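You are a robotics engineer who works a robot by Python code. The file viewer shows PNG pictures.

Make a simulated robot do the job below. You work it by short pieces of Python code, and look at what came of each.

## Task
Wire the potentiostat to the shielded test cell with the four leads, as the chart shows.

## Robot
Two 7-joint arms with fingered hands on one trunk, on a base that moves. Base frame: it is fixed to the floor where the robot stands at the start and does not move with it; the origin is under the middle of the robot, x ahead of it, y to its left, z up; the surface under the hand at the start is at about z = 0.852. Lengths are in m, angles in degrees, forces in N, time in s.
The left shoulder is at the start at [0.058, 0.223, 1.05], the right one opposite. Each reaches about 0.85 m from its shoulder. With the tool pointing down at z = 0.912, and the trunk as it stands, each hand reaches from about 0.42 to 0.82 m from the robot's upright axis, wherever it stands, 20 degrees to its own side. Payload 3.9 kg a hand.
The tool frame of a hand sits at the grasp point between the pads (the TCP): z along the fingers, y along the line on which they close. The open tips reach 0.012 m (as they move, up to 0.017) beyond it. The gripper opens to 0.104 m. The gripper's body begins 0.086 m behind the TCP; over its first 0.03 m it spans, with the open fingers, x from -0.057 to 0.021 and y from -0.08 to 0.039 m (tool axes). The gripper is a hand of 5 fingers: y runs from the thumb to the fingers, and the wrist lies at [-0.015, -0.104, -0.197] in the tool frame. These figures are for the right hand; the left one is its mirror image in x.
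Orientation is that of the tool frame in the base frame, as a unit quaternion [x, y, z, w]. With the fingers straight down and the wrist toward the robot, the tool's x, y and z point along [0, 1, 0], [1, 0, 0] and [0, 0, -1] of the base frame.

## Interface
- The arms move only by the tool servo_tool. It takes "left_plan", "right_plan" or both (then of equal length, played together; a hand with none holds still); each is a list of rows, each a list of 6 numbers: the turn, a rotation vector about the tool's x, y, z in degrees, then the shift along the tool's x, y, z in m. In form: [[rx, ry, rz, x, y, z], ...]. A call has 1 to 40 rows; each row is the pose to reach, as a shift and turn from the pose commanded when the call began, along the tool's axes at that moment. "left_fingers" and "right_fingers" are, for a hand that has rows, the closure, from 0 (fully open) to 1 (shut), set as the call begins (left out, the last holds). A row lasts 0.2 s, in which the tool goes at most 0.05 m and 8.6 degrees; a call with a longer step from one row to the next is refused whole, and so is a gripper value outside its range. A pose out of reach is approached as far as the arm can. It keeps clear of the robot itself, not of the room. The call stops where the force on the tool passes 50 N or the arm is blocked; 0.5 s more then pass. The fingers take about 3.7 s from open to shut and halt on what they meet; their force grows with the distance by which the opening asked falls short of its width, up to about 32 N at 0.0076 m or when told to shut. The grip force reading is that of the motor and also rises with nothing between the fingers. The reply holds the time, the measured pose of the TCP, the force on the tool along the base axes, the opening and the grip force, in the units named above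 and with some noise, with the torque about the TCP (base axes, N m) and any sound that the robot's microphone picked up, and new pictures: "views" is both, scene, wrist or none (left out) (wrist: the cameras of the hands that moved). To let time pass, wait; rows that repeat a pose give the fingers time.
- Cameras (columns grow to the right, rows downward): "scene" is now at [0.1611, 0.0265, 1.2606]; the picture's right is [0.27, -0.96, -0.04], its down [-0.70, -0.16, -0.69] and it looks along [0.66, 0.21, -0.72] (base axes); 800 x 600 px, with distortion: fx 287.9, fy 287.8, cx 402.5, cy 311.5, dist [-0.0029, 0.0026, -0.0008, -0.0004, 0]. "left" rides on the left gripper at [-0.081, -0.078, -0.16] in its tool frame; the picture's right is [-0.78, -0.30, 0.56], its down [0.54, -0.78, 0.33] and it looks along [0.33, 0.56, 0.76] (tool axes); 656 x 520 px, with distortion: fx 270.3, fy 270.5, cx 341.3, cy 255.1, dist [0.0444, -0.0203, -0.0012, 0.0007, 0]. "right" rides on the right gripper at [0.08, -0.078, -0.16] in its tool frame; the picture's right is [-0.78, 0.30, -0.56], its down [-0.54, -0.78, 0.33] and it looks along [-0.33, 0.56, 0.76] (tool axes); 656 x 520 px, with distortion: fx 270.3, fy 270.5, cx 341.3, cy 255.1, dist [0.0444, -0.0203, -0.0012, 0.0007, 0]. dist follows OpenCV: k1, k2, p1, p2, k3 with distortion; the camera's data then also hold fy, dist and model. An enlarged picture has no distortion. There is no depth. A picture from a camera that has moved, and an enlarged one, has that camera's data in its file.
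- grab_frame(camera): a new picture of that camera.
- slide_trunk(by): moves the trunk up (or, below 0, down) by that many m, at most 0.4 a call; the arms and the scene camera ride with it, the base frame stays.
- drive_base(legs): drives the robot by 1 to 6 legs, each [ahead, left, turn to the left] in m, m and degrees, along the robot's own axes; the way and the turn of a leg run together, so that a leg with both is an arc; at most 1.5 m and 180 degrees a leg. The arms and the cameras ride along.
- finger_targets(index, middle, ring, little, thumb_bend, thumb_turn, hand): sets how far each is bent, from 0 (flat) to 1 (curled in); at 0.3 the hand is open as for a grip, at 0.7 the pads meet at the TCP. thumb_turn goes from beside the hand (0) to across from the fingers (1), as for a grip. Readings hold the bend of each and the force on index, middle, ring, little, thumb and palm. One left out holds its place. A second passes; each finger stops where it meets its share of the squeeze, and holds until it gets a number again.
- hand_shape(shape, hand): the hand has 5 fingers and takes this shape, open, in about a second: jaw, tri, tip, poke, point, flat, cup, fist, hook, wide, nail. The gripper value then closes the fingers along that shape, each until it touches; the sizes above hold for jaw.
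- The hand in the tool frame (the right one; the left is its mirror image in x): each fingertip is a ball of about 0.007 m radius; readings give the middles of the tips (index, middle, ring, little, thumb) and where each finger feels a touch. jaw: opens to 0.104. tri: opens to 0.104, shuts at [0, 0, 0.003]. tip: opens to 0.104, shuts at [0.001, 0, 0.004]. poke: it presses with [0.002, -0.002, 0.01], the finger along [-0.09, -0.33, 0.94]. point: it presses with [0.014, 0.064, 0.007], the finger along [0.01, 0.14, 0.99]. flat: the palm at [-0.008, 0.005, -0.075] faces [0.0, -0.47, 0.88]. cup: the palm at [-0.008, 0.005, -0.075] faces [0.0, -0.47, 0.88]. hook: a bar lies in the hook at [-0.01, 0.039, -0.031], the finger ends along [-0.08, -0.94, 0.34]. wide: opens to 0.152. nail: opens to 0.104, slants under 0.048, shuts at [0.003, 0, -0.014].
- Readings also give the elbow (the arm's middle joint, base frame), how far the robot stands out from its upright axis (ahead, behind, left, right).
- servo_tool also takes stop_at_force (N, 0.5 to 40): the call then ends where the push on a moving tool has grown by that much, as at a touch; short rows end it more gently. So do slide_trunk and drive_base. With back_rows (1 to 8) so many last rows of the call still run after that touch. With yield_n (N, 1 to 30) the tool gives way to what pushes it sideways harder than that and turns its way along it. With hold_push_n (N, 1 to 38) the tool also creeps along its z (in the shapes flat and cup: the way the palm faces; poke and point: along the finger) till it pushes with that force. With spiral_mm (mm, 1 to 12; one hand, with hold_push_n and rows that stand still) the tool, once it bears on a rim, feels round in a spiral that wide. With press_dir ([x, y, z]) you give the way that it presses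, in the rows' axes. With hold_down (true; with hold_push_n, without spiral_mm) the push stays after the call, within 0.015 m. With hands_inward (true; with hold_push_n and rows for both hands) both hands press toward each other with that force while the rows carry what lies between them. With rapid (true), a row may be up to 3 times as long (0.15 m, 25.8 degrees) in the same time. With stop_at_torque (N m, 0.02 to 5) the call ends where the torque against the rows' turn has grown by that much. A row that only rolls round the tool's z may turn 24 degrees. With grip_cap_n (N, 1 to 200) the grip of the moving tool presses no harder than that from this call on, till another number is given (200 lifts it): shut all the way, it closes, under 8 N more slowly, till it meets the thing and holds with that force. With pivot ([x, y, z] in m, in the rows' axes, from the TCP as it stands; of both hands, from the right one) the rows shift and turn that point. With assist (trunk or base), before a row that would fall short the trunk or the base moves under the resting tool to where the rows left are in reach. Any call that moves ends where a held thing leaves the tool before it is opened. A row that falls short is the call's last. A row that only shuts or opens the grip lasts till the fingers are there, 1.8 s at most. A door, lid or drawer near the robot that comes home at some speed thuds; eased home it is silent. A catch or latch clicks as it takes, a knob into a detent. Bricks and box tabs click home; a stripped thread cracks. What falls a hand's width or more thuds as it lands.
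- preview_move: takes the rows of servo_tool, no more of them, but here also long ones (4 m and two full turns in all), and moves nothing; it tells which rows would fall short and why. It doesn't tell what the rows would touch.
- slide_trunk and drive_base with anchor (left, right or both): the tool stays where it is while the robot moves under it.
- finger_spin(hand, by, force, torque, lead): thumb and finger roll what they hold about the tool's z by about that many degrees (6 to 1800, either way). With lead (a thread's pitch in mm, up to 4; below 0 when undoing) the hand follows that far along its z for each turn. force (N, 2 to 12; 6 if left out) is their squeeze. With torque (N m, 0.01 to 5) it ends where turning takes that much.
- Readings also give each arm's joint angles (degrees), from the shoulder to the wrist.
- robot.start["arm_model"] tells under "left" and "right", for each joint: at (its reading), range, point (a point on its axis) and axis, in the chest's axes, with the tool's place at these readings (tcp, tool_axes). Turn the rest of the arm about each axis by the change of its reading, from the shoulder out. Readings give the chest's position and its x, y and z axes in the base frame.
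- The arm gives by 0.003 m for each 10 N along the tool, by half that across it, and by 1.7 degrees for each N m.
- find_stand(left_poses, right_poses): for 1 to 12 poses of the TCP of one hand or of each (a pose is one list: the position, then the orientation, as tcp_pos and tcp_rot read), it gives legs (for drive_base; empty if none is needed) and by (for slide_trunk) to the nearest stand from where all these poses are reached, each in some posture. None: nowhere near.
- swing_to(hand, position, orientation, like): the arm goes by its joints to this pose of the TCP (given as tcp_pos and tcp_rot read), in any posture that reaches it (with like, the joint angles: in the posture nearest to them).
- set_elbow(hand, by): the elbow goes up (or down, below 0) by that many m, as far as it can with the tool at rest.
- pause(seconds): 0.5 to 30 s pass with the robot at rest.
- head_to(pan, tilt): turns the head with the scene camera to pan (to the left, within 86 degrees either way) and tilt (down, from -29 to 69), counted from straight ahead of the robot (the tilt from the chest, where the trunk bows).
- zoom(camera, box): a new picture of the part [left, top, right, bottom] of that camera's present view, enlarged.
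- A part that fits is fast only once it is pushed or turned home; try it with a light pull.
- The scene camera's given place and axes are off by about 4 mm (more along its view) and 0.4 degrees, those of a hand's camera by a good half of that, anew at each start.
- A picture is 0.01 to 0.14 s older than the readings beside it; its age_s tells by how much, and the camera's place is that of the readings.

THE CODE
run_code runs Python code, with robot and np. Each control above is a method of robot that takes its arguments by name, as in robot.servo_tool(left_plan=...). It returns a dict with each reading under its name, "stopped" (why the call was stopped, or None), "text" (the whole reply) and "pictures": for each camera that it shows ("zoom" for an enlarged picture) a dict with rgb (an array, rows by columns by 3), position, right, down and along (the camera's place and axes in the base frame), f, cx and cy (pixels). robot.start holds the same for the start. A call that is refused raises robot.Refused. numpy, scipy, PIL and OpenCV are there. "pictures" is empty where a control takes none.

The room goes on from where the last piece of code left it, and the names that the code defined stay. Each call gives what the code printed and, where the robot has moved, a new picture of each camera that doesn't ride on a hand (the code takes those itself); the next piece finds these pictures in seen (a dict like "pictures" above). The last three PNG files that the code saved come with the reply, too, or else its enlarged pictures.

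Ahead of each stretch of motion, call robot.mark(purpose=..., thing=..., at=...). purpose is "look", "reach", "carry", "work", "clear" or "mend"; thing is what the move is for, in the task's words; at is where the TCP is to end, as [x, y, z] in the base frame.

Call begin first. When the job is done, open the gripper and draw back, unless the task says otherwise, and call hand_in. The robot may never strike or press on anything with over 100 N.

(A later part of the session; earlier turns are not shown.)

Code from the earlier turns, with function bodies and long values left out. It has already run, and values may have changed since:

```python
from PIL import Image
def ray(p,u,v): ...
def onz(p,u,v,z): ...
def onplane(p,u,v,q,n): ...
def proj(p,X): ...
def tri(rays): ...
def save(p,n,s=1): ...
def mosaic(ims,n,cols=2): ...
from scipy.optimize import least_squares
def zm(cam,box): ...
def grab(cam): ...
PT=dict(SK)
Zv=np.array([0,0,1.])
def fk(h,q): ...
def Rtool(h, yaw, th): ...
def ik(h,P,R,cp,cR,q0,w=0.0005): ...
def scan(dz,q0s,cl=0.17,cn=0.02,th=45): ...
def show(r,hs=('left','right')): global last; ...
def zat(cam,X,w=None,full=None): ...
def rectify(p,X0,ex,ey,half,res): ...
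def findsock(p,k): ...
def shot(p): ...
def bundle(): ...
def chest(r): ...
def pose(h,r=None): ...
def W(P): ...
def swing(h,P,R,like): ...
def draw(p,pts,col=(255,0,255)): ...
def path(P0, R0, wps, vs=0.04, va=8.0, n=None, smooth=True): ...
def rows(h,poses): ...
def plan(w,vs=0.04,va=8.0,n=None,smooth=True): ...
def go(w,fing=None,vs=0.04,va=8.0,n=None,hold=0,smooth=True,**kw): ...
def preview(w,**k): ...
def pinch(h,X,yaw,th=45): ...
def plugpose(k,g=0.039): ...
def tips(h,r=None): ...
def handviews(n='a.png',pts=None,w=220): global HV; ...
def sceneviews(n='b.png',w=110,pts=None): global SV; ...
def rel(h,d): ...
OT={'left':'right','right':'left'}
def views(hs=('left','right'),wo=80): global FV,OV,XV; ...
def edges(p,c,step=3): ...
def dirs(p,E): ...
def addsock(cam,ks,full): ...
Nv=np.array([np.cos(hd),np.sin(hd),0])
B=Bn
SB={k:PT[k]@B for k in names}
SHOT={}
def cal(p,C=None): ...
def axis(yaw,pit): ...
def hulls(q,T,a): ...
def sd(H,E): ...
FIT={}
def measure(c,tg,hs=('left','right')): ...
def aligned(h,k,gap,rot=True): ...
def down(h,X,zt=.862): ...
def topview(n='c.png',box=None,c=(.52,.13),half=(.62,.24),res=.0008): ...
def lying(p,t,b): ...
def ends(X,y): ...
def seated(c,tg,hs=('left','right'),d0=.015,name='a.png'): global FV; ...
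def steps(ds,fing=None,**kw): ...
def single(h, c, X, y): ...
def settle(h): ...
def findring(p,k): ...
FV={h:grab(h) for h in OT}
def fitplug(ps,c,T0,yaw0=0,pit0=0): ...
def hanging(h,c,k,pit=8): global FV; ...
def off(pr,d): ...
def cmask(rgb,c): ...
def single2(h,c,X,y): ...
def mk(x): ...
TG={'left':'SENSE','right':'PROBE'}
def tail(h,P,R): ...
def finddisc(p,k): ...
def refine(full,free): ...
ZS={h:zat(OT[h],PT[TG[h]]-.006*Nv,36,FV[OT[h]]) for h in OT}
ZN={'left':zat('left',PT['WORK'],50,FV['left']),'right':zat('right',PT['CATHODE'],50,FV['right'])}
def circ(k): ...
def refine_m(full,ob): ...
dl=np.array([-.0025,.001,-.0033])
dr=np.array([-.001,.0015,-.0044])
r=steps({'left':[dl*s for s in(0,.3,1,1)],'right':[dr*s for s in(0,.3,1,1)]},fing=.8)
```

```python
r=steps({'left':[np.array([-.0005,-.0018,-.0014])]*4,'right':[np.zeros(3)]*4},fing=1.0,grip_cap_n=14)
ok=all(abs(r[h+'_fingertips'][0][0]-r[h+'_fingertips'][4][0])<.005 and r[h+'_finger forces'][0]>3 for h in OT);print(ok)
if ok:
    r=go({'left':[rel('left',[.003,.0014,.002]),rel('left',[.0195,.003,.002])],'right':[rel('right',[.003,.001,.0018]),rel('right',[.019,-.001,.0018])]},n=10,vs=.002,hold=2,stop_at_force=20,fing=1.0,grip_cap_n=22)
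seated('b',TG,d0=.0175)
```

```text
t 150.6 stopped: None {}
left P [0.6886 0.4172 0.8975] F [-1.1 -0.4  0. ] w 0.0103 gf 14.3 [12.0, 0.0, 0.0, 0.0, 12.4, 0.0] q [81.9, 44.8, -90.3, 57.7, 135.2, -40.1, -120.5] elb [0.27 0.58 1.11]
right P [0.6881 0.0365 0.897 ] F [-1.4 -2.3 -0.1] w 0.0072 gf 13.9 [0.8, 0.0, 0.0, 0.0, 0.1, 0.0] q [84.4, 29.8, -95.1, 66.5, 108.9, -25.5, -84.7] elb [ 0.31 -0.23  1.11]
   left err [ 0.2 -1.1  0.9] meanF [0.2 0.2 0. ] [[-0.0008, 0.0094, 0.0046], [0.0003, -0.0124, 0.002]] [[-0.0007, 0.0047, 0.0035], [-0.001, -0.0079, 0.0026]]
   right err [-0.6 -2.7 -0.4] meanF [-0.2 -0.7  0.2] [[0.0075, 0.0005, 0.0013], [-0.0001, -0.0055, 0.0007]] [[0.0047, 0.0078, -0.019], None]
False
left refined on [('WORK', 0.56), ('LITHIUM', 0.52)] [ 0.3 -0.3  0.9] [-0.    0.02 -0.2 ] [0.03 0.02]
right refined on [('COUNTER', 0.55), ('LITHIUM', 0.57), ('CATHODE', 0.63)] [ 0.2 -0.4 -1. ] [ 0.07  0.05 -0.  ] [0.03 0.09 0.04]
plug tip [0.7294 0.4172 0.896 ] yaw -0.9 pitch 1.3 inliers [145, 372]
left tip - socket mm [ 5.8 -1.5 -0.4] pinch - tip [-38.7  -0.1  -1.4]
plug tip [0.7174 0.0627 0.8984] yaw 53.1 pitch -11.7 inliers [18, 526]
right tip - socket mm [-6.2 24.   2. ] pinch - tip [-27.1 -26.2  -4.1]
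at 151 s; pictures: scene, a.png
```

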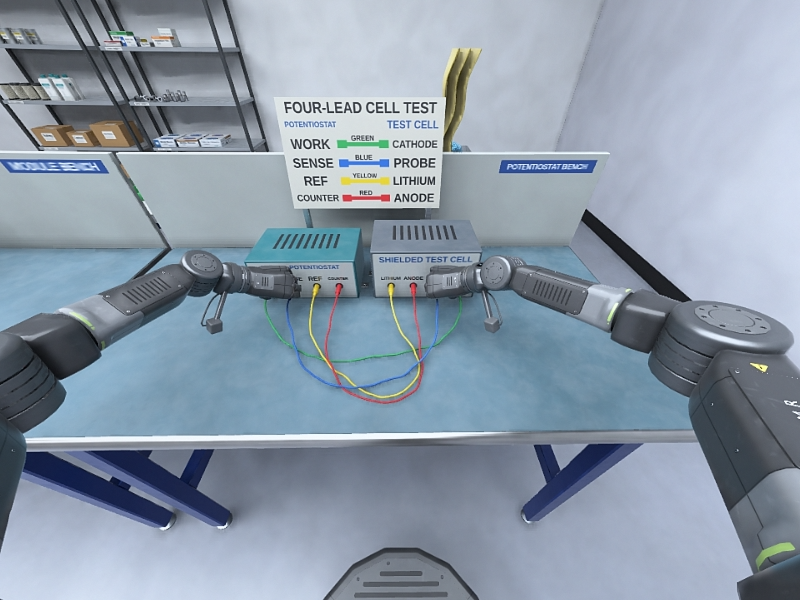

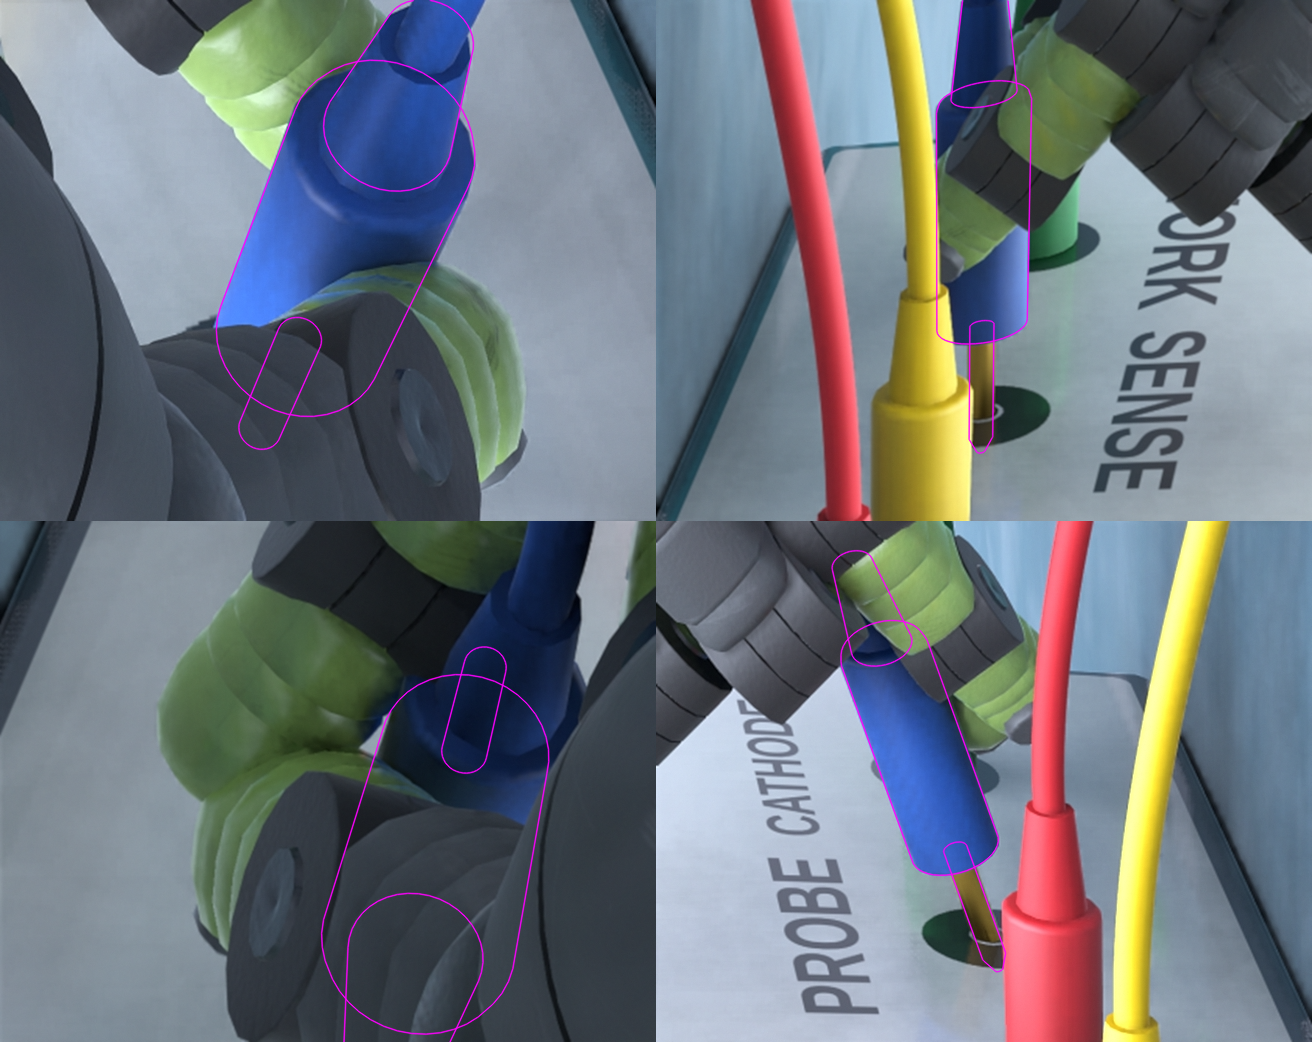

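```python
X=PT['PROBE']-.025*Nv+.008*Zv
ps=[zat('right',X-.01*Nv,80,FV['right']),zat('left',X,60,FV['left'])]
T,a,im=fitplug(ps,'b',SB['PROBE']+[.003,0,-.001],-5,-20);print((T-SB['PROBE'])*1000)
mosaic([(255*(i/255.)**.6).astype(np.uint8) for i in im],'a.png')
mosaic([zat('left',PT['PROBE']-.01*Nv,30)['rgb'],zat('right',PT['SENSE']-.01*Nv,30)['rgb']],'b.png')
handviews('c.png',w=200)
```

```text
plug tip [0.7279 0.0364 0.8951] yaw -5.8 pitch -18.2 inliers [46, 540]
[ 4.3926 -2.3471 -1.3021]
at 151 s; pictures: a.png, b.png, c.png
```

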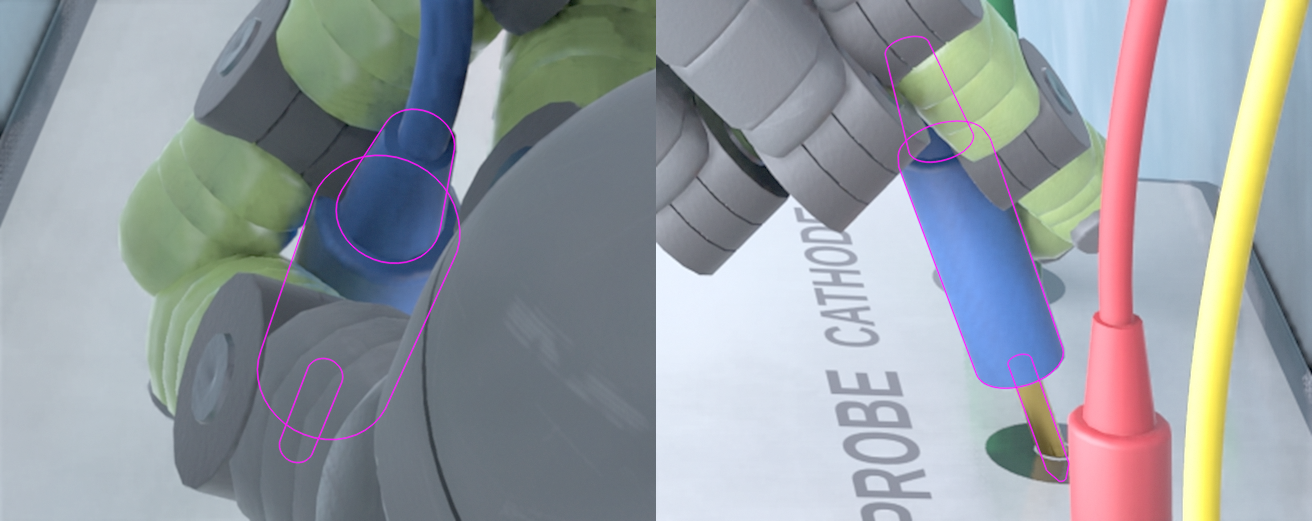

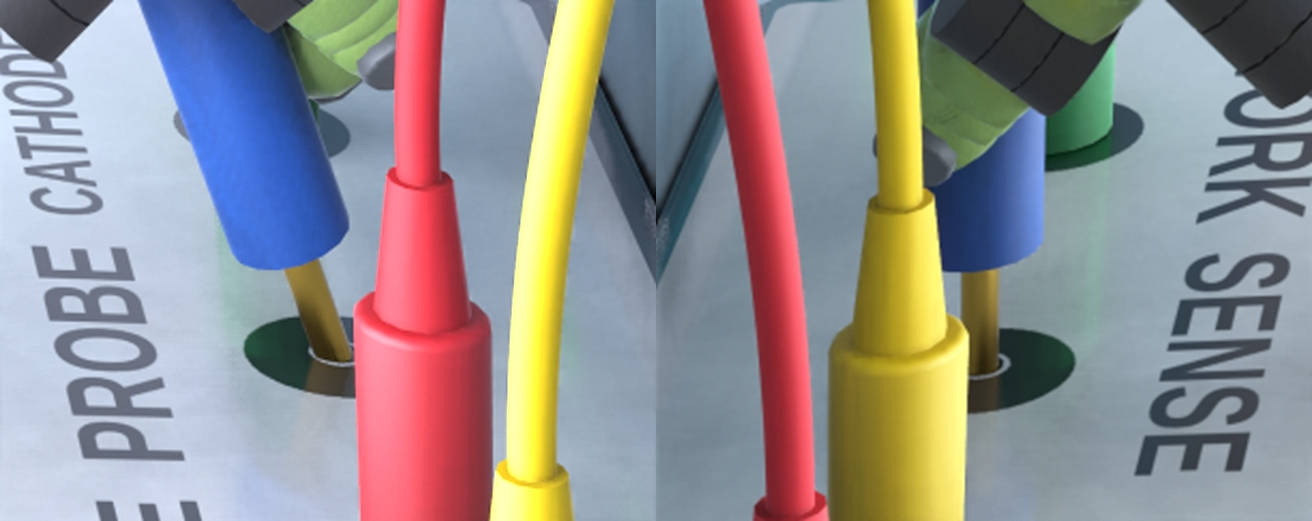

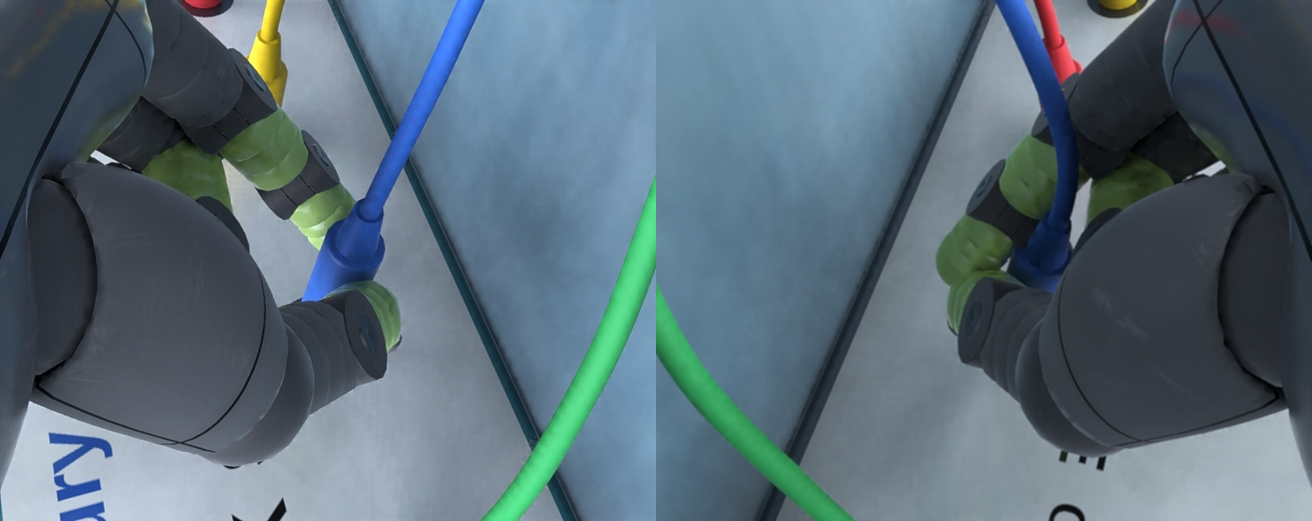

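```python
robot.mark(purpose='mend',thing='blue lead',at=W(SB['PROBE']-[.035,0,0]))
d=np.array([.004,-.002,-.0135])
r=steps({'right':[d*s for s in(.2,.4,.6,.8,1)]})
print(r['left_fingertips'][::4],r['left_finger forces'])
seated('b',TG,d0=.005)
```

```text
t 152.3 stopped: stopped in row 5 (right hand): the held thing left the tool; the commanded pose is now the measured one {}
right P [0.6928 0.0383 0.8859] F [ 0.   0.  -0.3] w 0.0016 gf 6.1 [0.3, 0.0, 0.0, 0.0, 0.1, 0.0] q [82.3, 28.6, -93.3, 63.8, 109.8, -26.1, -87.8] elb [ 0.32 -0.23  1.1 ]
   right err [0.1 1.  2. ] meanF [0. 0. 0.] [[0.0019, 0.0008, 0.0017], [-0.0046, -0.0062, 0.0018]] [[0.0, 0.0057, -0.0192], None]
[[-0.0008, 0.0094, 0.0046], [0.0003, -0.0124, 0.002]] [12.1, 0.1, 0.1, 0.0, 12.3, 0.0]
left refined on [('WORK', 0.57), ('LITHIUM', 0.53)] [ 0.3 -0.3  0.7] [-0.    0.02 -0.19] [0.03 0.02]
right refined on [('COUNTER', 0.52), ('CATHODE', 0.57)] [-0.1  0.2 -0.1] [-0.04 -0.05 -0.05] [0.01 0.01]
plug tip [0.7274 0.419  0.8966] yaw -0.2 pitch 1.6 inliers [192, 194]
left tip - socket mm [3.9 0.3 0.2] pinch - tip [-37.   -1.2  -2.3]
plug tip [0.7274 0.0394 0.8962] yaw 2.9 pitch -6.1 inliers [57, 370]
right tip - socket mm [ 3.9  0.6 -0.2] pinch - tip [-32.4  -1.  -13. ]
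at 152 s; pictures: scene, a.png
```

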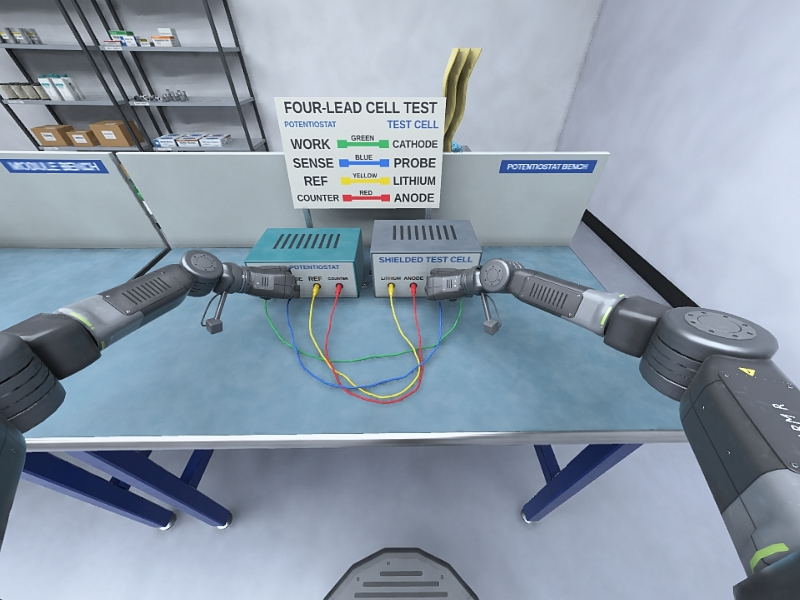

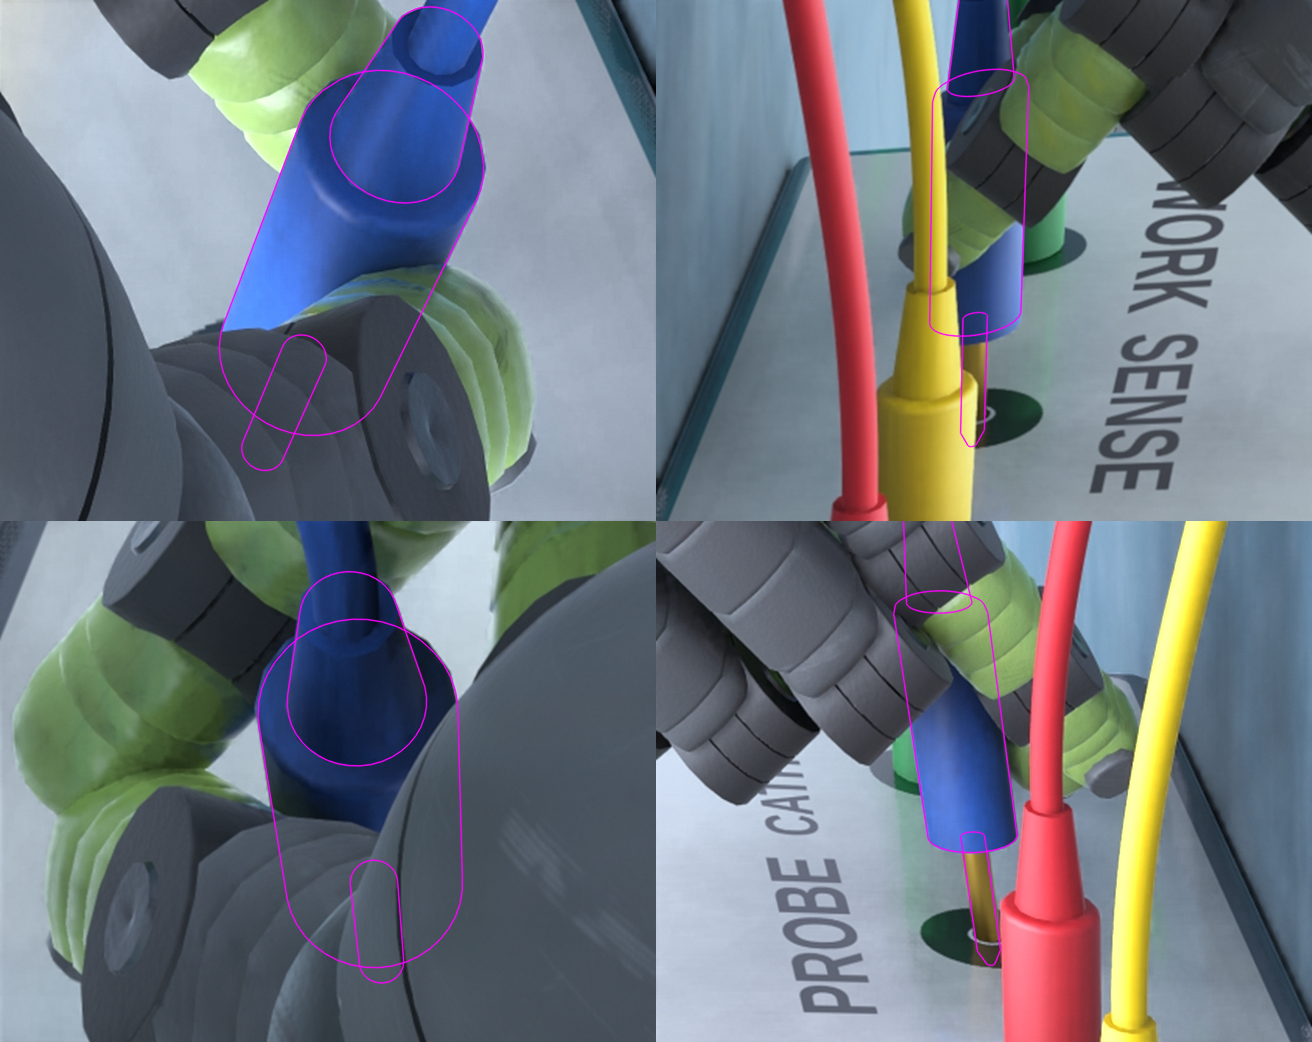

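```python
d=np.array([-.005,0,.0118])
r=steps({'right':[d*s for s in(0,0,0,0,0,.3,.7,1,1)]},fing=.78)
seated('b',TG,d0=.004)
```

```text
t 155.7 stopped: None {}
right P [0.6874 0.038  0.8979] F [-0.5 -0.1  0.2] w 0.0234 gf 0.0 [0.0, 0.0, 0.0, 0.1, 0.0, 0.0] q [84.0, 29.7, -94.3, 66.4, 108.3, -26.1, -84.6] elb [ 0.31 -0.23  1.11]
   right err [-0.4 -0.2  0.2] meanF [0. 0. 0.] [[0.0006, 0.0187, 0.0035], [-0.0005, -0.0184, 0.0032]] [0, 0]
left refined on [('WORK', 0.57), ('LITHIUM', 0.53), ('PROBE', 0.44)] [ 0.4 -0.1  0.9] [ 0.05 -0.   -0.18] [0.04 0.11 0.06]
right refined on [('COUNTER', 0.52), ('LITHIUM', 0.53), ('CATHODE', 0.6)] [-0.8  1.2 -1.8] [-0.08 -0.05  0.04] [0.02 0.03 0.04]
plug tip [0.7274 0.4189 0.8966] yaw 0.1 pitch 1.8 inliers [191, 297]
left tip - socket mm [3.8 0.2 0.2] pinch - tip [-36.8  -1.3  -2.1]
Traceback (most recent call last):
  File "code92", line 4, in <module>
    seated('b',TG,d0=.004)
    ~~~~~~^^^^^^^^^^^^^^^^
  File "code54", line 12, in seated
    T,a,im=fitplug([zat(h,X-.006*Nv,64,FV[h]),zat(OT[h],X,26/dist,FV[OT[h]])],c,SB[tg[h]]+[d0,0,0]);ims+=im;FIT[h]=(T,a)
           ~~~~~~~^^^^^^^^^^^^^^^^^^^^^^^^^^^^^^^^^^^^^^^^^^^^^^^^^^^^^^^^^^^^^^^^^^^^^^^^^^^^^^^^^
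  File "code65", line 4, in fitplug
    qs=[cal(p) for p in ps];Es=[edges(p,c,3 if i==0 else 1) for i,p in enumerate(ps)]
                                ~~~~~^^^^^^^^^^^^^^^^^^^^^^
  File "code25", line 10, in edges
    E=np.vstack([k[::step,0] for k in cs if len(k)>40]).astype(float);Hh,Ww=m.shape
      ~~~~~~~~~^^^^^^^^^^^^^^^^^^^^^^^^^^^^^^^^^^^^^^^^
ValueError: need at least one array to concatenate
at 156 s; pictures: scene, 962_zoom.png, 963_zoom.png, 964_zoom.png
```

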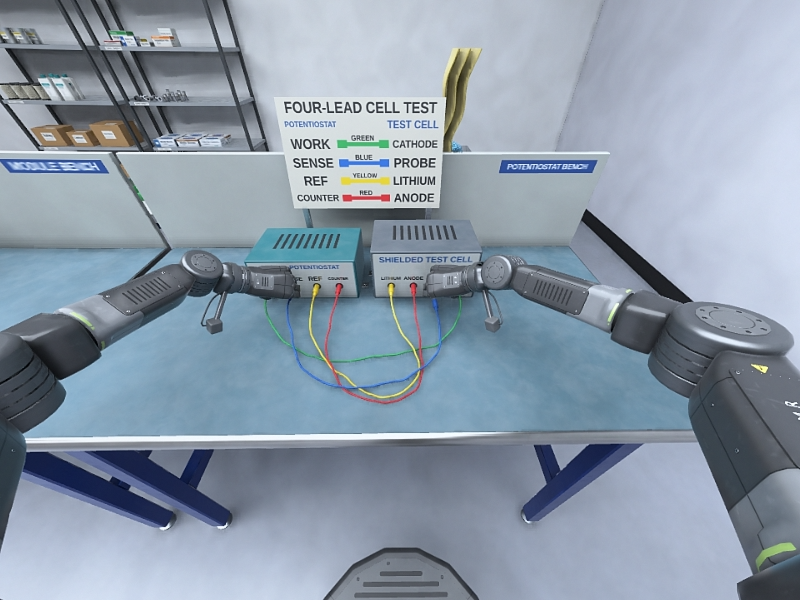

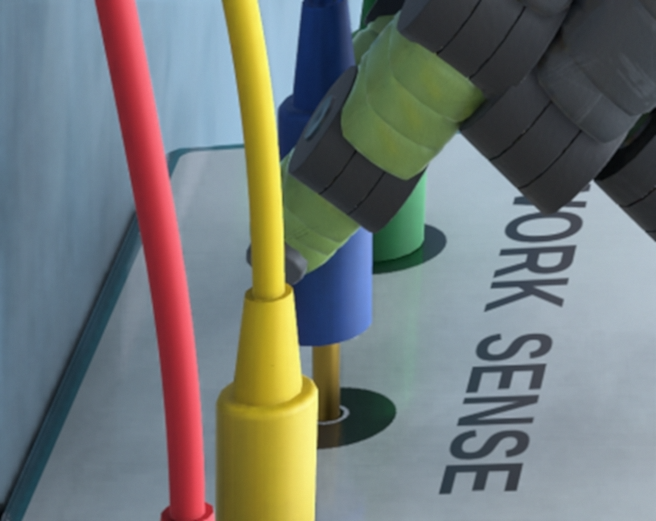

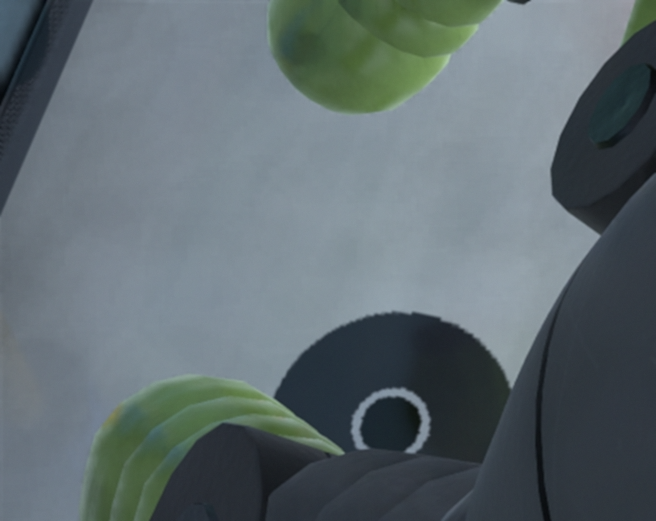

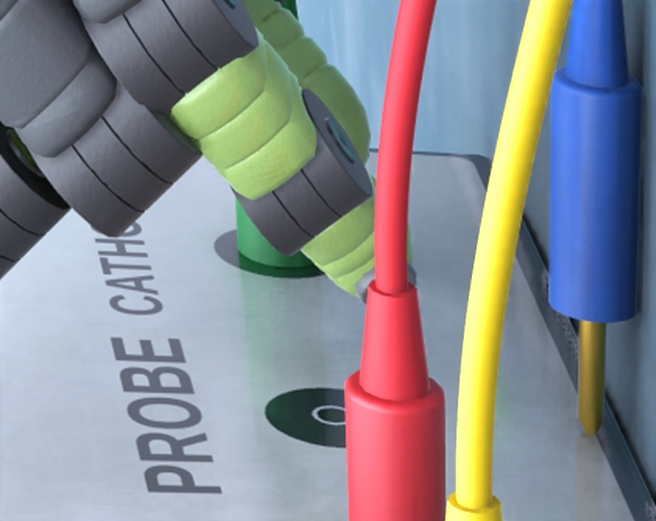

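```python
robot.mark(purpose='work',thing='blue lead',at=W(SB['SENSE']-[.021,0,-.003]))
r=go({'left':[rel('left',[.003,.0003,.001]),rel('left',[.02,.002,.0012])]},n=10,vs=.002,hold=2,stop_at_force=20,fing=1.0,grip_cap_n=20)
print(r['left_fingertips'][::4])
if r.get('heard')=='snap' and r['stopped'] is None:
    f=-(np.array(r['left_mean force'])@B)[0];dl=np.array([-(f+2.3)*.00062,-.0015,0])
    r=steps({'left':[dl*s for s in(.6,1,1,1)]},fing=1.0,grip_cap_n=12)
    robot.mark(purpose='clear',thing='blue lead',at=W([.68,.418,.93]))
    r=steps({'left':[np.zeros(3)]},fing=.75)
seated('b',TG,('left',),d0=.0175)
X=B@np.array([.69,.035,.8586]);ps=[zat('right',X,90,FV['right']),zat('left',X,70,FV['left'])]
mosaic([p['rgb'] for p in ps],'b.png')
```

```text
t 158.3 stopped: None {'heard': 'snap'}
left P [0.7035 0.4205 0.898 ] F [-12.9   0.    0.8] w 0.0076 gf 19.9 [20.1, 0.0, 0.0, 0.0, 19.7, 0.0] q [81.4, 40.4, -88.2, 49.4, 136.0, -44.4, -123.2] elb [0.29 0.56 1.11]
   left err mm [-4.9  0.2  0.2] deg [-0.   0.2 -0.1]
   extra {'left_mean force': [-11.93, -3.08, 0.19], 'left_touch': [[-0.0024, 0.0062, 0.0045], None, None, None, [-0.0011, -0.0058, 0.0032]], 'right_mean force': [0.08, -0.07, -0.03], "left joints allow a turn about the tool's z of": [90.0, -360.0], 'heard': 'snap'}
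[[-0.002, 0.0107, 0.004], [-0.0013, -0.0112, 0.0015]]
t 159.6 stopped: None {}
left P [0.7013 0.4196 0.8982] F [ 2.3 -0.2 -0.4] w 0.0095 gf 11.0 [7.2, 0.1, 0.0, 0.1, 6.6, 0.0] q [81.4, 42.3, -88.4, 53.0, 135.0, -42.4, -121.8] elb [0.28 0.57 1.11]
   left err [2.  0.8 0.4] meanF [ 1.9 -0.6 -0.6] [[-0.0014, 0.0099, 0.0042], [0.0001, -0.0133, 0.0016]] [[-0.0002, 0.0063, 0.0028], [0.0016, -0.0068, 0.0027]]
t 161.2 stopped: None {}
left P [0.7002 0.4185 0.8979] F [ 0.  -0.4 -0.4] w 0.028 gf 0.1 [0.1, 0.0, 0.1, 0.1, 0.1, 0.0] q [81.4, 42.3, -88.4, 53.1, 135.0, -42.5, -121.8] elb [0.28 0.57 1.11]
   left err [ 0.8 -0.4  0.1] meanF [ 0.6 -0.5 -0.4] [[0.0005, 0.0203, 0.0035], [0.0007, -0.0213, 0.0036]] [0, 0]
left refined on [('WORK', 0.6), ('COUNTER', 0.55), ('LITHIUM', 0.53), ('PROBE', 0.44)] [ 0.8  0.3 -0.5] [-0.07  0.04 -0.11] [0.07 0.06 0.08 0.05]
right refined on [('COUNTER', 0.52), ('LITHIUM', 0.47), ('CATHODE', 0.6)] [-0.7  1.  -1.6] [-0.06 -0.06  0.03] [0.04 0.06 0.05]
plug tip [0.7407 0.4184 0.8966] yaw -0.8 pitch -0.4 inliers [238, 266]
left tip - socket mm [17.2 -0.3  0.2] pinch - tip [-38.4  -0.   -1.6]
at 161 s; pictures: scene, a.png, b.png
```

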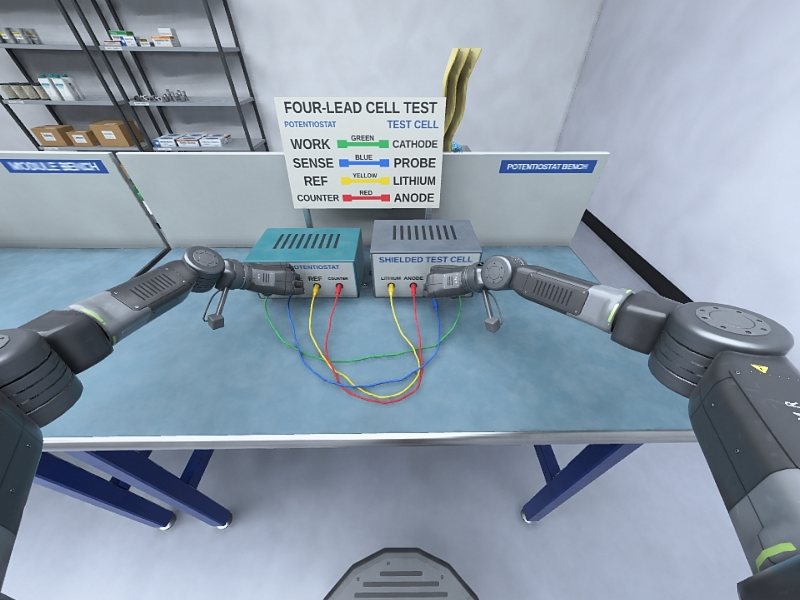

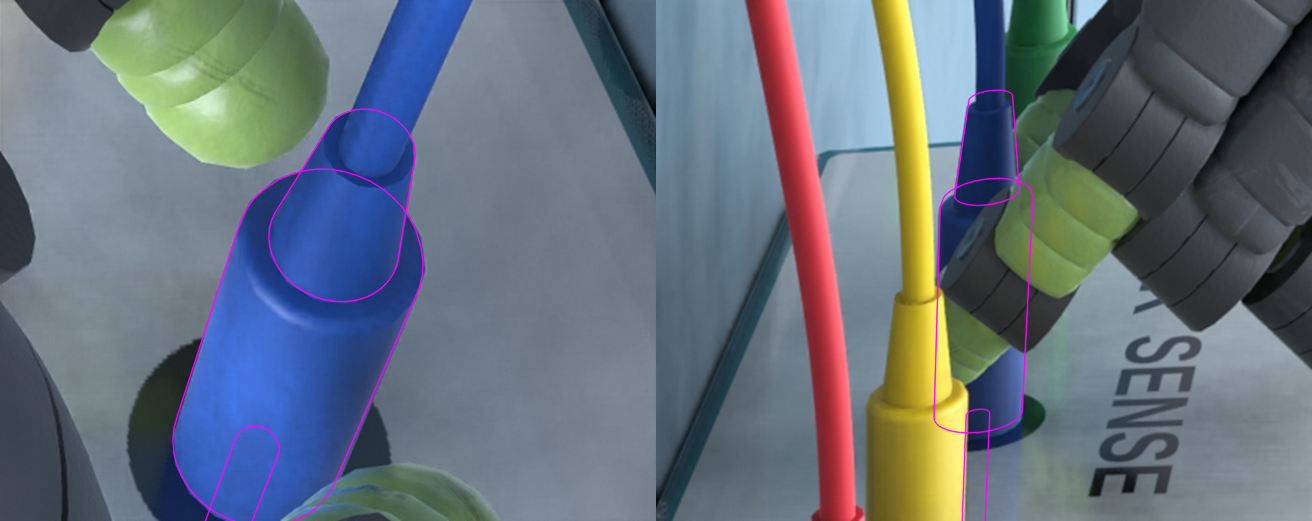

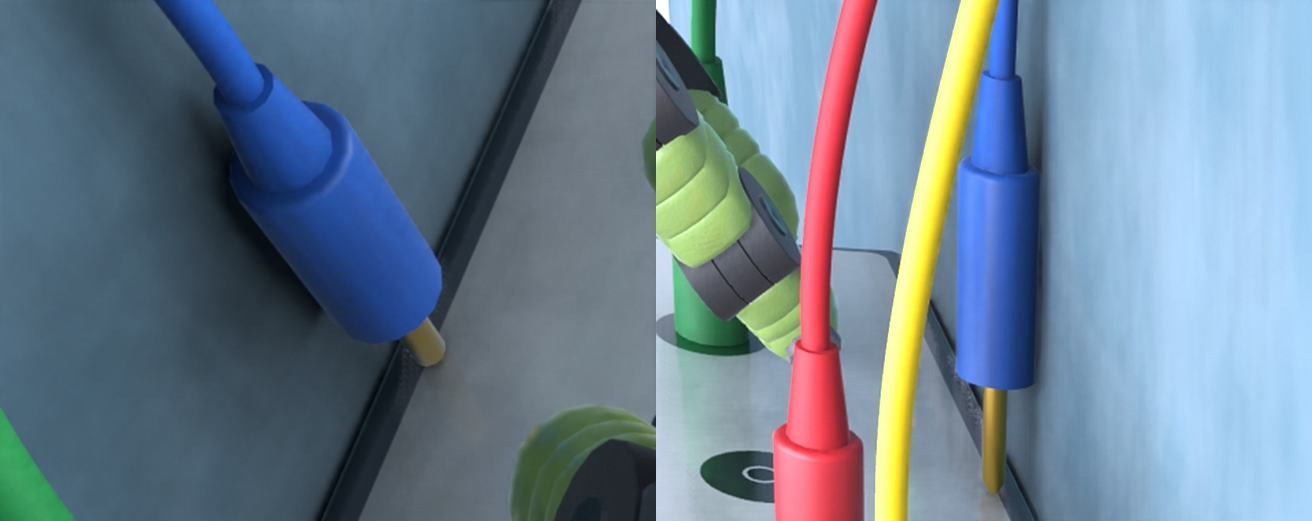

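```python
q=cal(ps[0]);T0=onz(q,437,357,.8586)@B;b0=onz(q,245,92,.8586)@B;print(T0,b0)
T,a,im=fitplug(ps,'b',T0,np.degrees(np.arctan2(*(T0-b0)[1::-1])));mosaic(im,'b.png')
XR=T-.038*a;XR[2]=.8586;yr=np.degrees(np.arctan2(a[1],a[0]));print(XR,yr)
assert abs(XR[1]-.038)<.007 and abs(yr)<10
robot.mark(purpose='mend',thing='blue lead',at=W(XR))
r=go({'right':[pinch('right',XR+[0,0,.02],yr),pinch('right',XR+[0,0,.0035],yr)]},n=6,hold=2,stop_at_force=5)
print(tips('right'),XR)
im,X2,y2=single2('right','b',XR,yr);Image.fromarray(im).save('a.png')
```

```text
[0.723  0.0411 0.8586] [0.663  0.0375 0.8586]
plug tip [0.7232 0.0417 0.858 ] yaw 3.4 pitch 0.1 inliers [115, 572]
[0.6853 0.0394 0.8586] 3.36627984802429
t 163.1 stopped: None {}
right P [0.6836 0.0393 0.8636] F [ 0.4 -0.4  0.5] w 0.0234 gf 0.0 [0.1, 0.1, 0.0, 0.1, 0.0, 0.0] q [78.2, 29.3, -90.0, 64.4, 110.1, -26.4, -93.3] elb [ 0.31 -0.23  1.08]
   right err mm [ 0.6  0.  -1.2] deg [-0.1  0.6  0.1]
   extra {'left_mean force': [0.41, 0.0, -0.05], 'right_mean force': [0.28, 0.03, -0.29], "right joints allow a turn about the tool's z of": [320.0, -150.0]}
[[0.6845 0.0581 0.8606]
 [0.6873 0.0211 0.8617]] [0.6853 0.0394 0.8586]
right seen at [0.6815 0.0378 0.8588] 3.366734261198403
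at 163 s; pictures: scene, b.png, a.png
```

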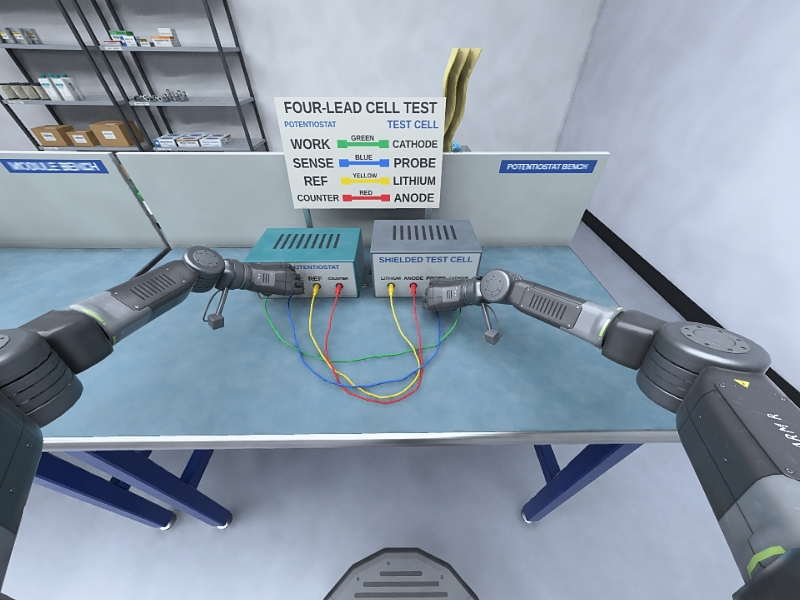

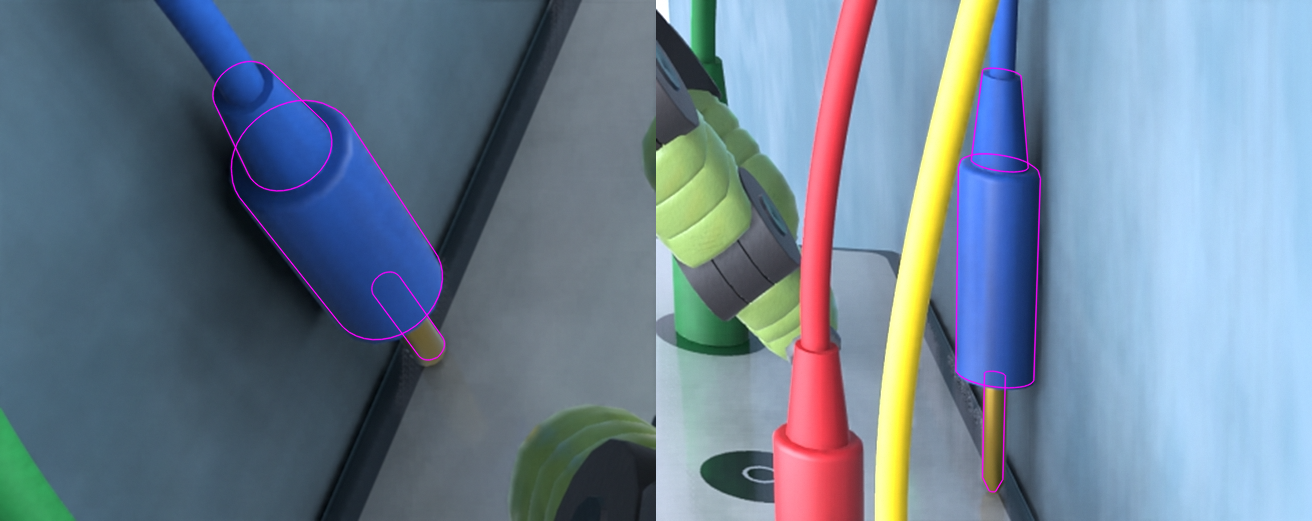

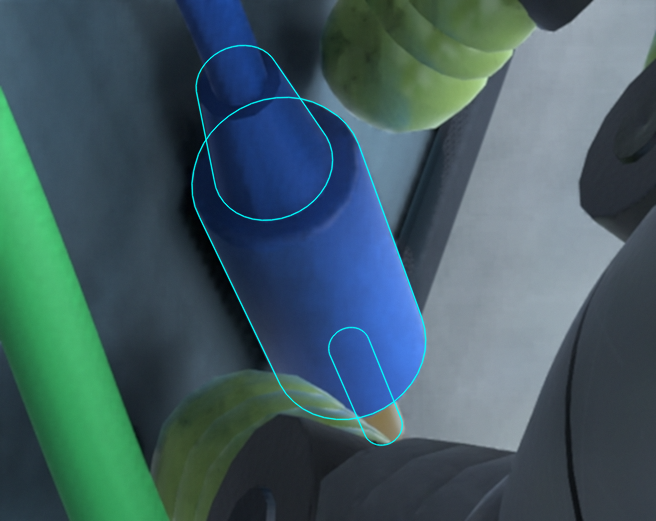

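```python
r=steps({'right':[np.array([-.001,-.0007,-.0016])]*6},fing=1.0,grip_cap_n=6)
r=steps({'right':[np.zeros(3)]*3},fing=1.0,grip_cap_n=11)
views(('right',));mosaic([OV['right']['rgb'],XV['right']['rgb']],'a.png')
```

```text
t 164.8 stopped: None {}
right P [0.6822 0.038  0.8626] F [0.  0.2 2.3] w 0.0095 gf 6.1 [7.1, 0.0, 0.0, 0.1, 5.1, 0.1] q [78.1, 29.4, -90.0, 64.5, 110.1, -26.2, -93.4] elb [ 0.3  -0.23  1.08]
   right err [ 0.2 -0.6 -0.6] meanF [0.  0.8 2.4] [[0.001, 0.0106, 0.0037], [0.0001, -0.0131, 0.0031]] [[0.0019, 0.0072, 0.0075], [0.0013, -0.007, 0.0044]]
t 165.6 stopped: None {}
right P [0.6824 0.0381 0.8629] F [0.9 1.1 3. ] w 0.0084 gf 10.7 [12.6, 0.1, 0.0, 0.0, 9.1, 0.1] q [78.1, 29.4, -89.9, 64.5, 110.1, -26.2, -93.4] elb [ 0.3  -0.23  1.08]
   right err [ 0.3 -0.5 -0.3] meanF [0.3 0.8 2.8] [[0.001, 0.0095, 0.0037], [-0.0005, -0.0124, 0.002]] [[0.0018, 0.0077, 0.0058], [0.001, -0.0068, 0.0041]]
at 166 s; pictures: scene, a.png
```

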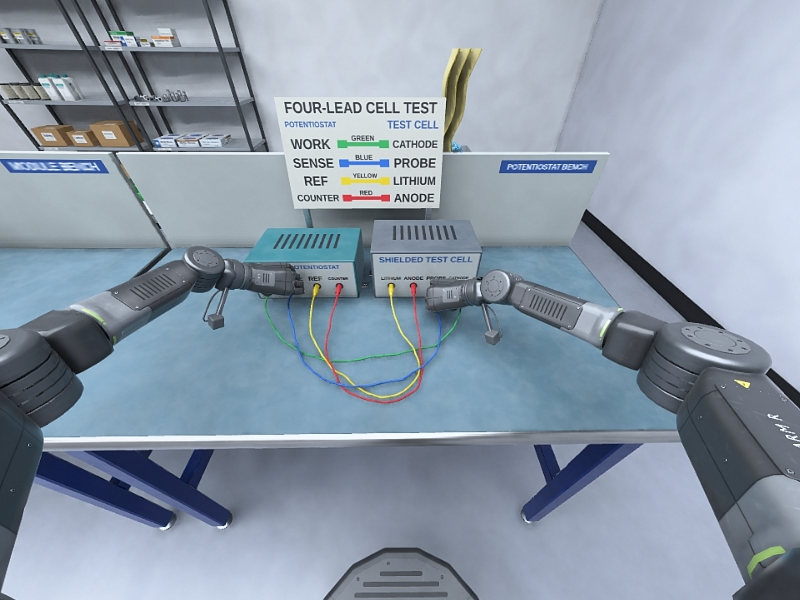

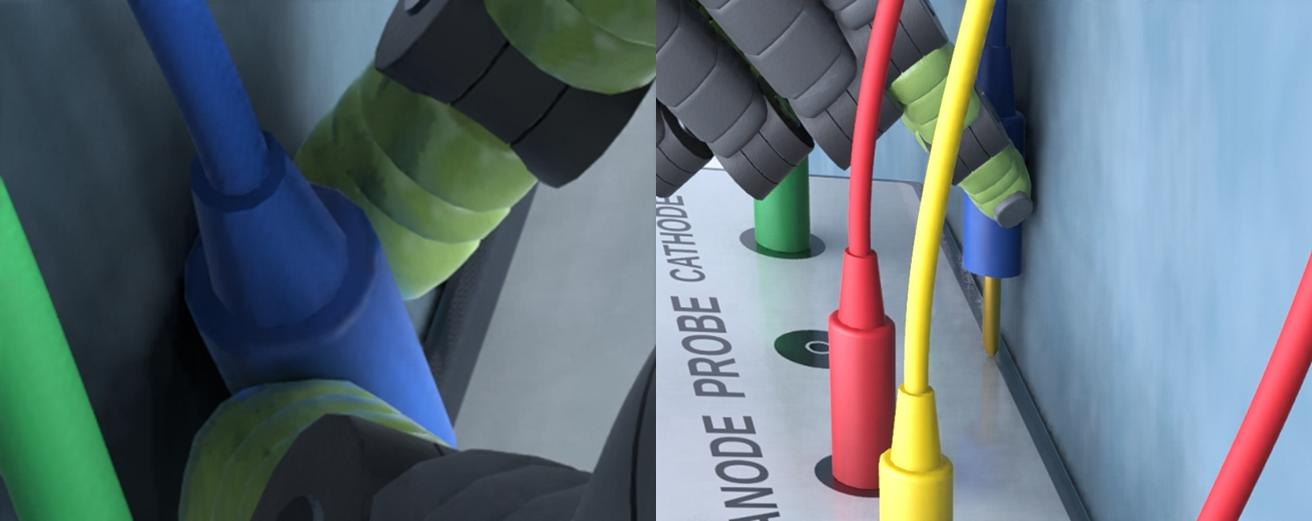

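```python
robot.mark(purpose='carry',thing='blue lead',at=W(SB['PROBE']-[.048,0,0]))
r=go({'right':[rel('right',[-.005,0,.007]),pinch('right',SB['PROBE']+[-.046,.001,.002],0)]},n=6,hold=2)
print(r['right_fingertips'][::4])
measure('b',TG,('right',))
ZS=zat('left',PT['PROBE']-.006*Nv,36,FV['left']);Image.fromarray(draw(ZS,[PT['PROBE'],B@FIT['right'][0]])).save('b.png')
```

```text
t 167.4 stopped: None {}
right P [0.6759 0.0389 0.8988] F [-0.   0.8  0.2] w 0.0089 gf 5.0 [4.4, 0.1, 0.0, 0.0, 4.3, 0.1] q [86.7, 31.7, -98.9, 71.9, 103.6, -22.3, -76.0] elb [ 0.31 -0.24  1.12]
   right err mm [ 0.6 -0.8 -2.3] deg [0.1 0.9 0. ]
   extra {'left_mean force': [-0.16, -0.05, 0.09], 'right_mean force': [-0.29, 0.32, 0.05], 'right_touch': [[0.0024, 0.0048, 0.0038], None, None, None, [0.0016, -0.0076, 0.0039]], "right joints allow a turn about the tool's z of": [10.0, -150.0]}
[[0.0019, 0.0096, 0.0046], [-0.0006, -0.0132, 0.0032]]
left refined on [('WORK', 0.6), ('COUNTER', 0.55), ('LITHIUM', 0.53), ('PROBE', 0.44)] [ 0.9  0.4 -0.5] [-0.06  0.03 -0.11] [0.07 0.06 0.07 0.05]
right refined on [('COUNTER', 0.51), ('CATHODE', 0.59)] [-0.3  0.5 -0.5] [-0.07 -0.12 -0.05] [0.01 0.03]
plug tip [0.7164 0.0381 0.8937] yaw 0.2 pitch 0.1 inliers [184, 369]
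right tip - socket mm [-7.2 -0.6 -2.7] tip in tool [-25.5  -0.9  31.9]
at 167 s; pictures: scene, a.png, b.png
```

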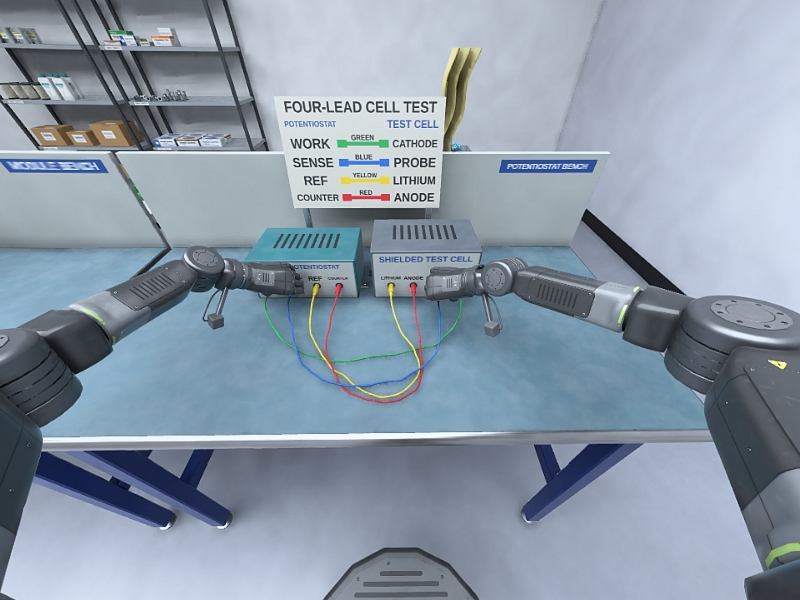

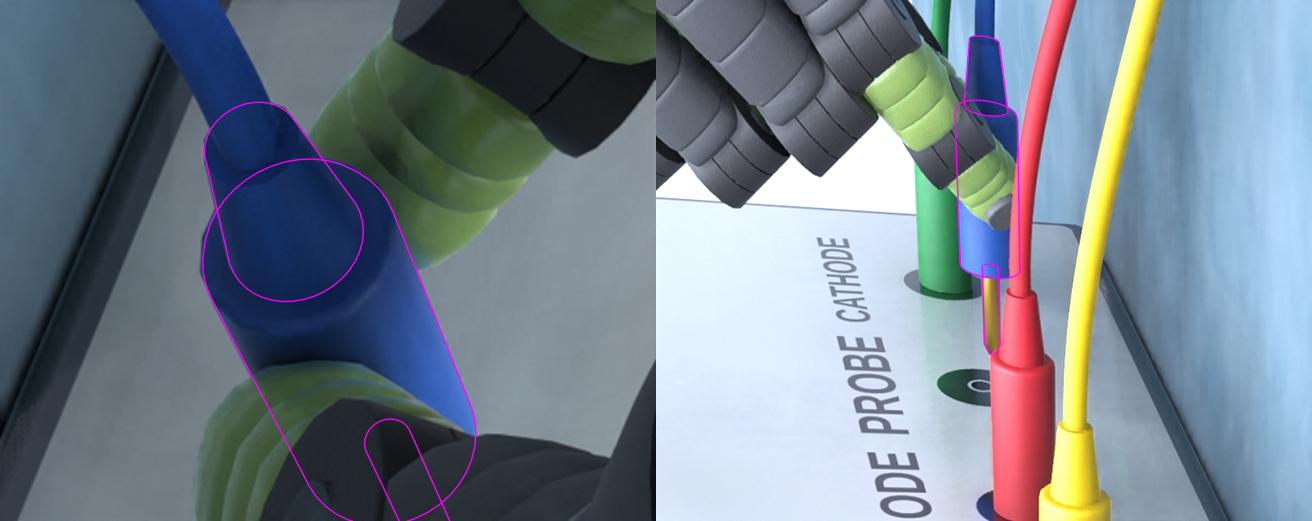

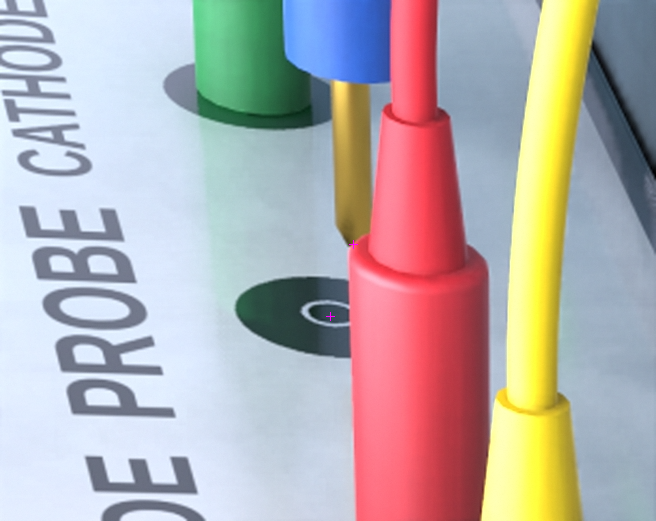

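```python
robot.mark(purpose='work',thing='blue lead',at=W(SB['PROBE']-[.021,0,-.004]))
r=go({'right':[aligned('right','PROBE',.0045),off(aligned('right','PROBE',-.0055),[0,0,-.0003])]},n=6,hold=1,stop_at_force=4)
print(r['right_fingertips'][::4])
seated('b',TG,('right',),d0=.004)
```

```text
t 169.0 stopped: None {}
right P [0.6888 0.042  0.9028] F [-0.7 -0.9  0.4] w 0.009 gf 5.0 [4.5, 0.0, 0.0, 0.1, 4.5, 0.0] q [85.5, 29.8, -96.2, 67.9, 105.8, -24.5, -80.0] elb [ 0.31 -0.23  1.12]
   right err mm [ 0.8  1.6 -0.8] deg [0.1 0.7 0.2]
   extra {'right_touch': [[0.0018, 0.0048, 0.0042], None, None, None, [0.0009, -0.0076, 0.0039]], "right joints allow a turn about the tool's z of": [10.0, -140.0]}
[[0.0019, 0.0096, 0.0046], [0.0002, -0.0125, 0.004]]
left refined on [('WORK', 0.6), ('COUNTER', 0.55), ('LITHIUM', 0.53)] [ 0.9  0.5 -0.4] [-0.03  0.01 -0.14] [0.03 0.02 0.02]
right refined on [('COUNTER', 0.53), ('LITHIUM', 0.56), ('CATHODE', 0.62)] [-0.  -0.2 -0.9] [-0.02 -0.04 -0.02] [0.04 0.1  0.05]
plug tip [0.728  0.0386 0.8966] yaw -1.1 pitch 0.5 inliers [166, 547]
right tip - socket mm [ 4.4 -0.1  0.2] pinch - tip [-37.    3.4   3.5]
at 169 s; pictures: scene, a.png
```

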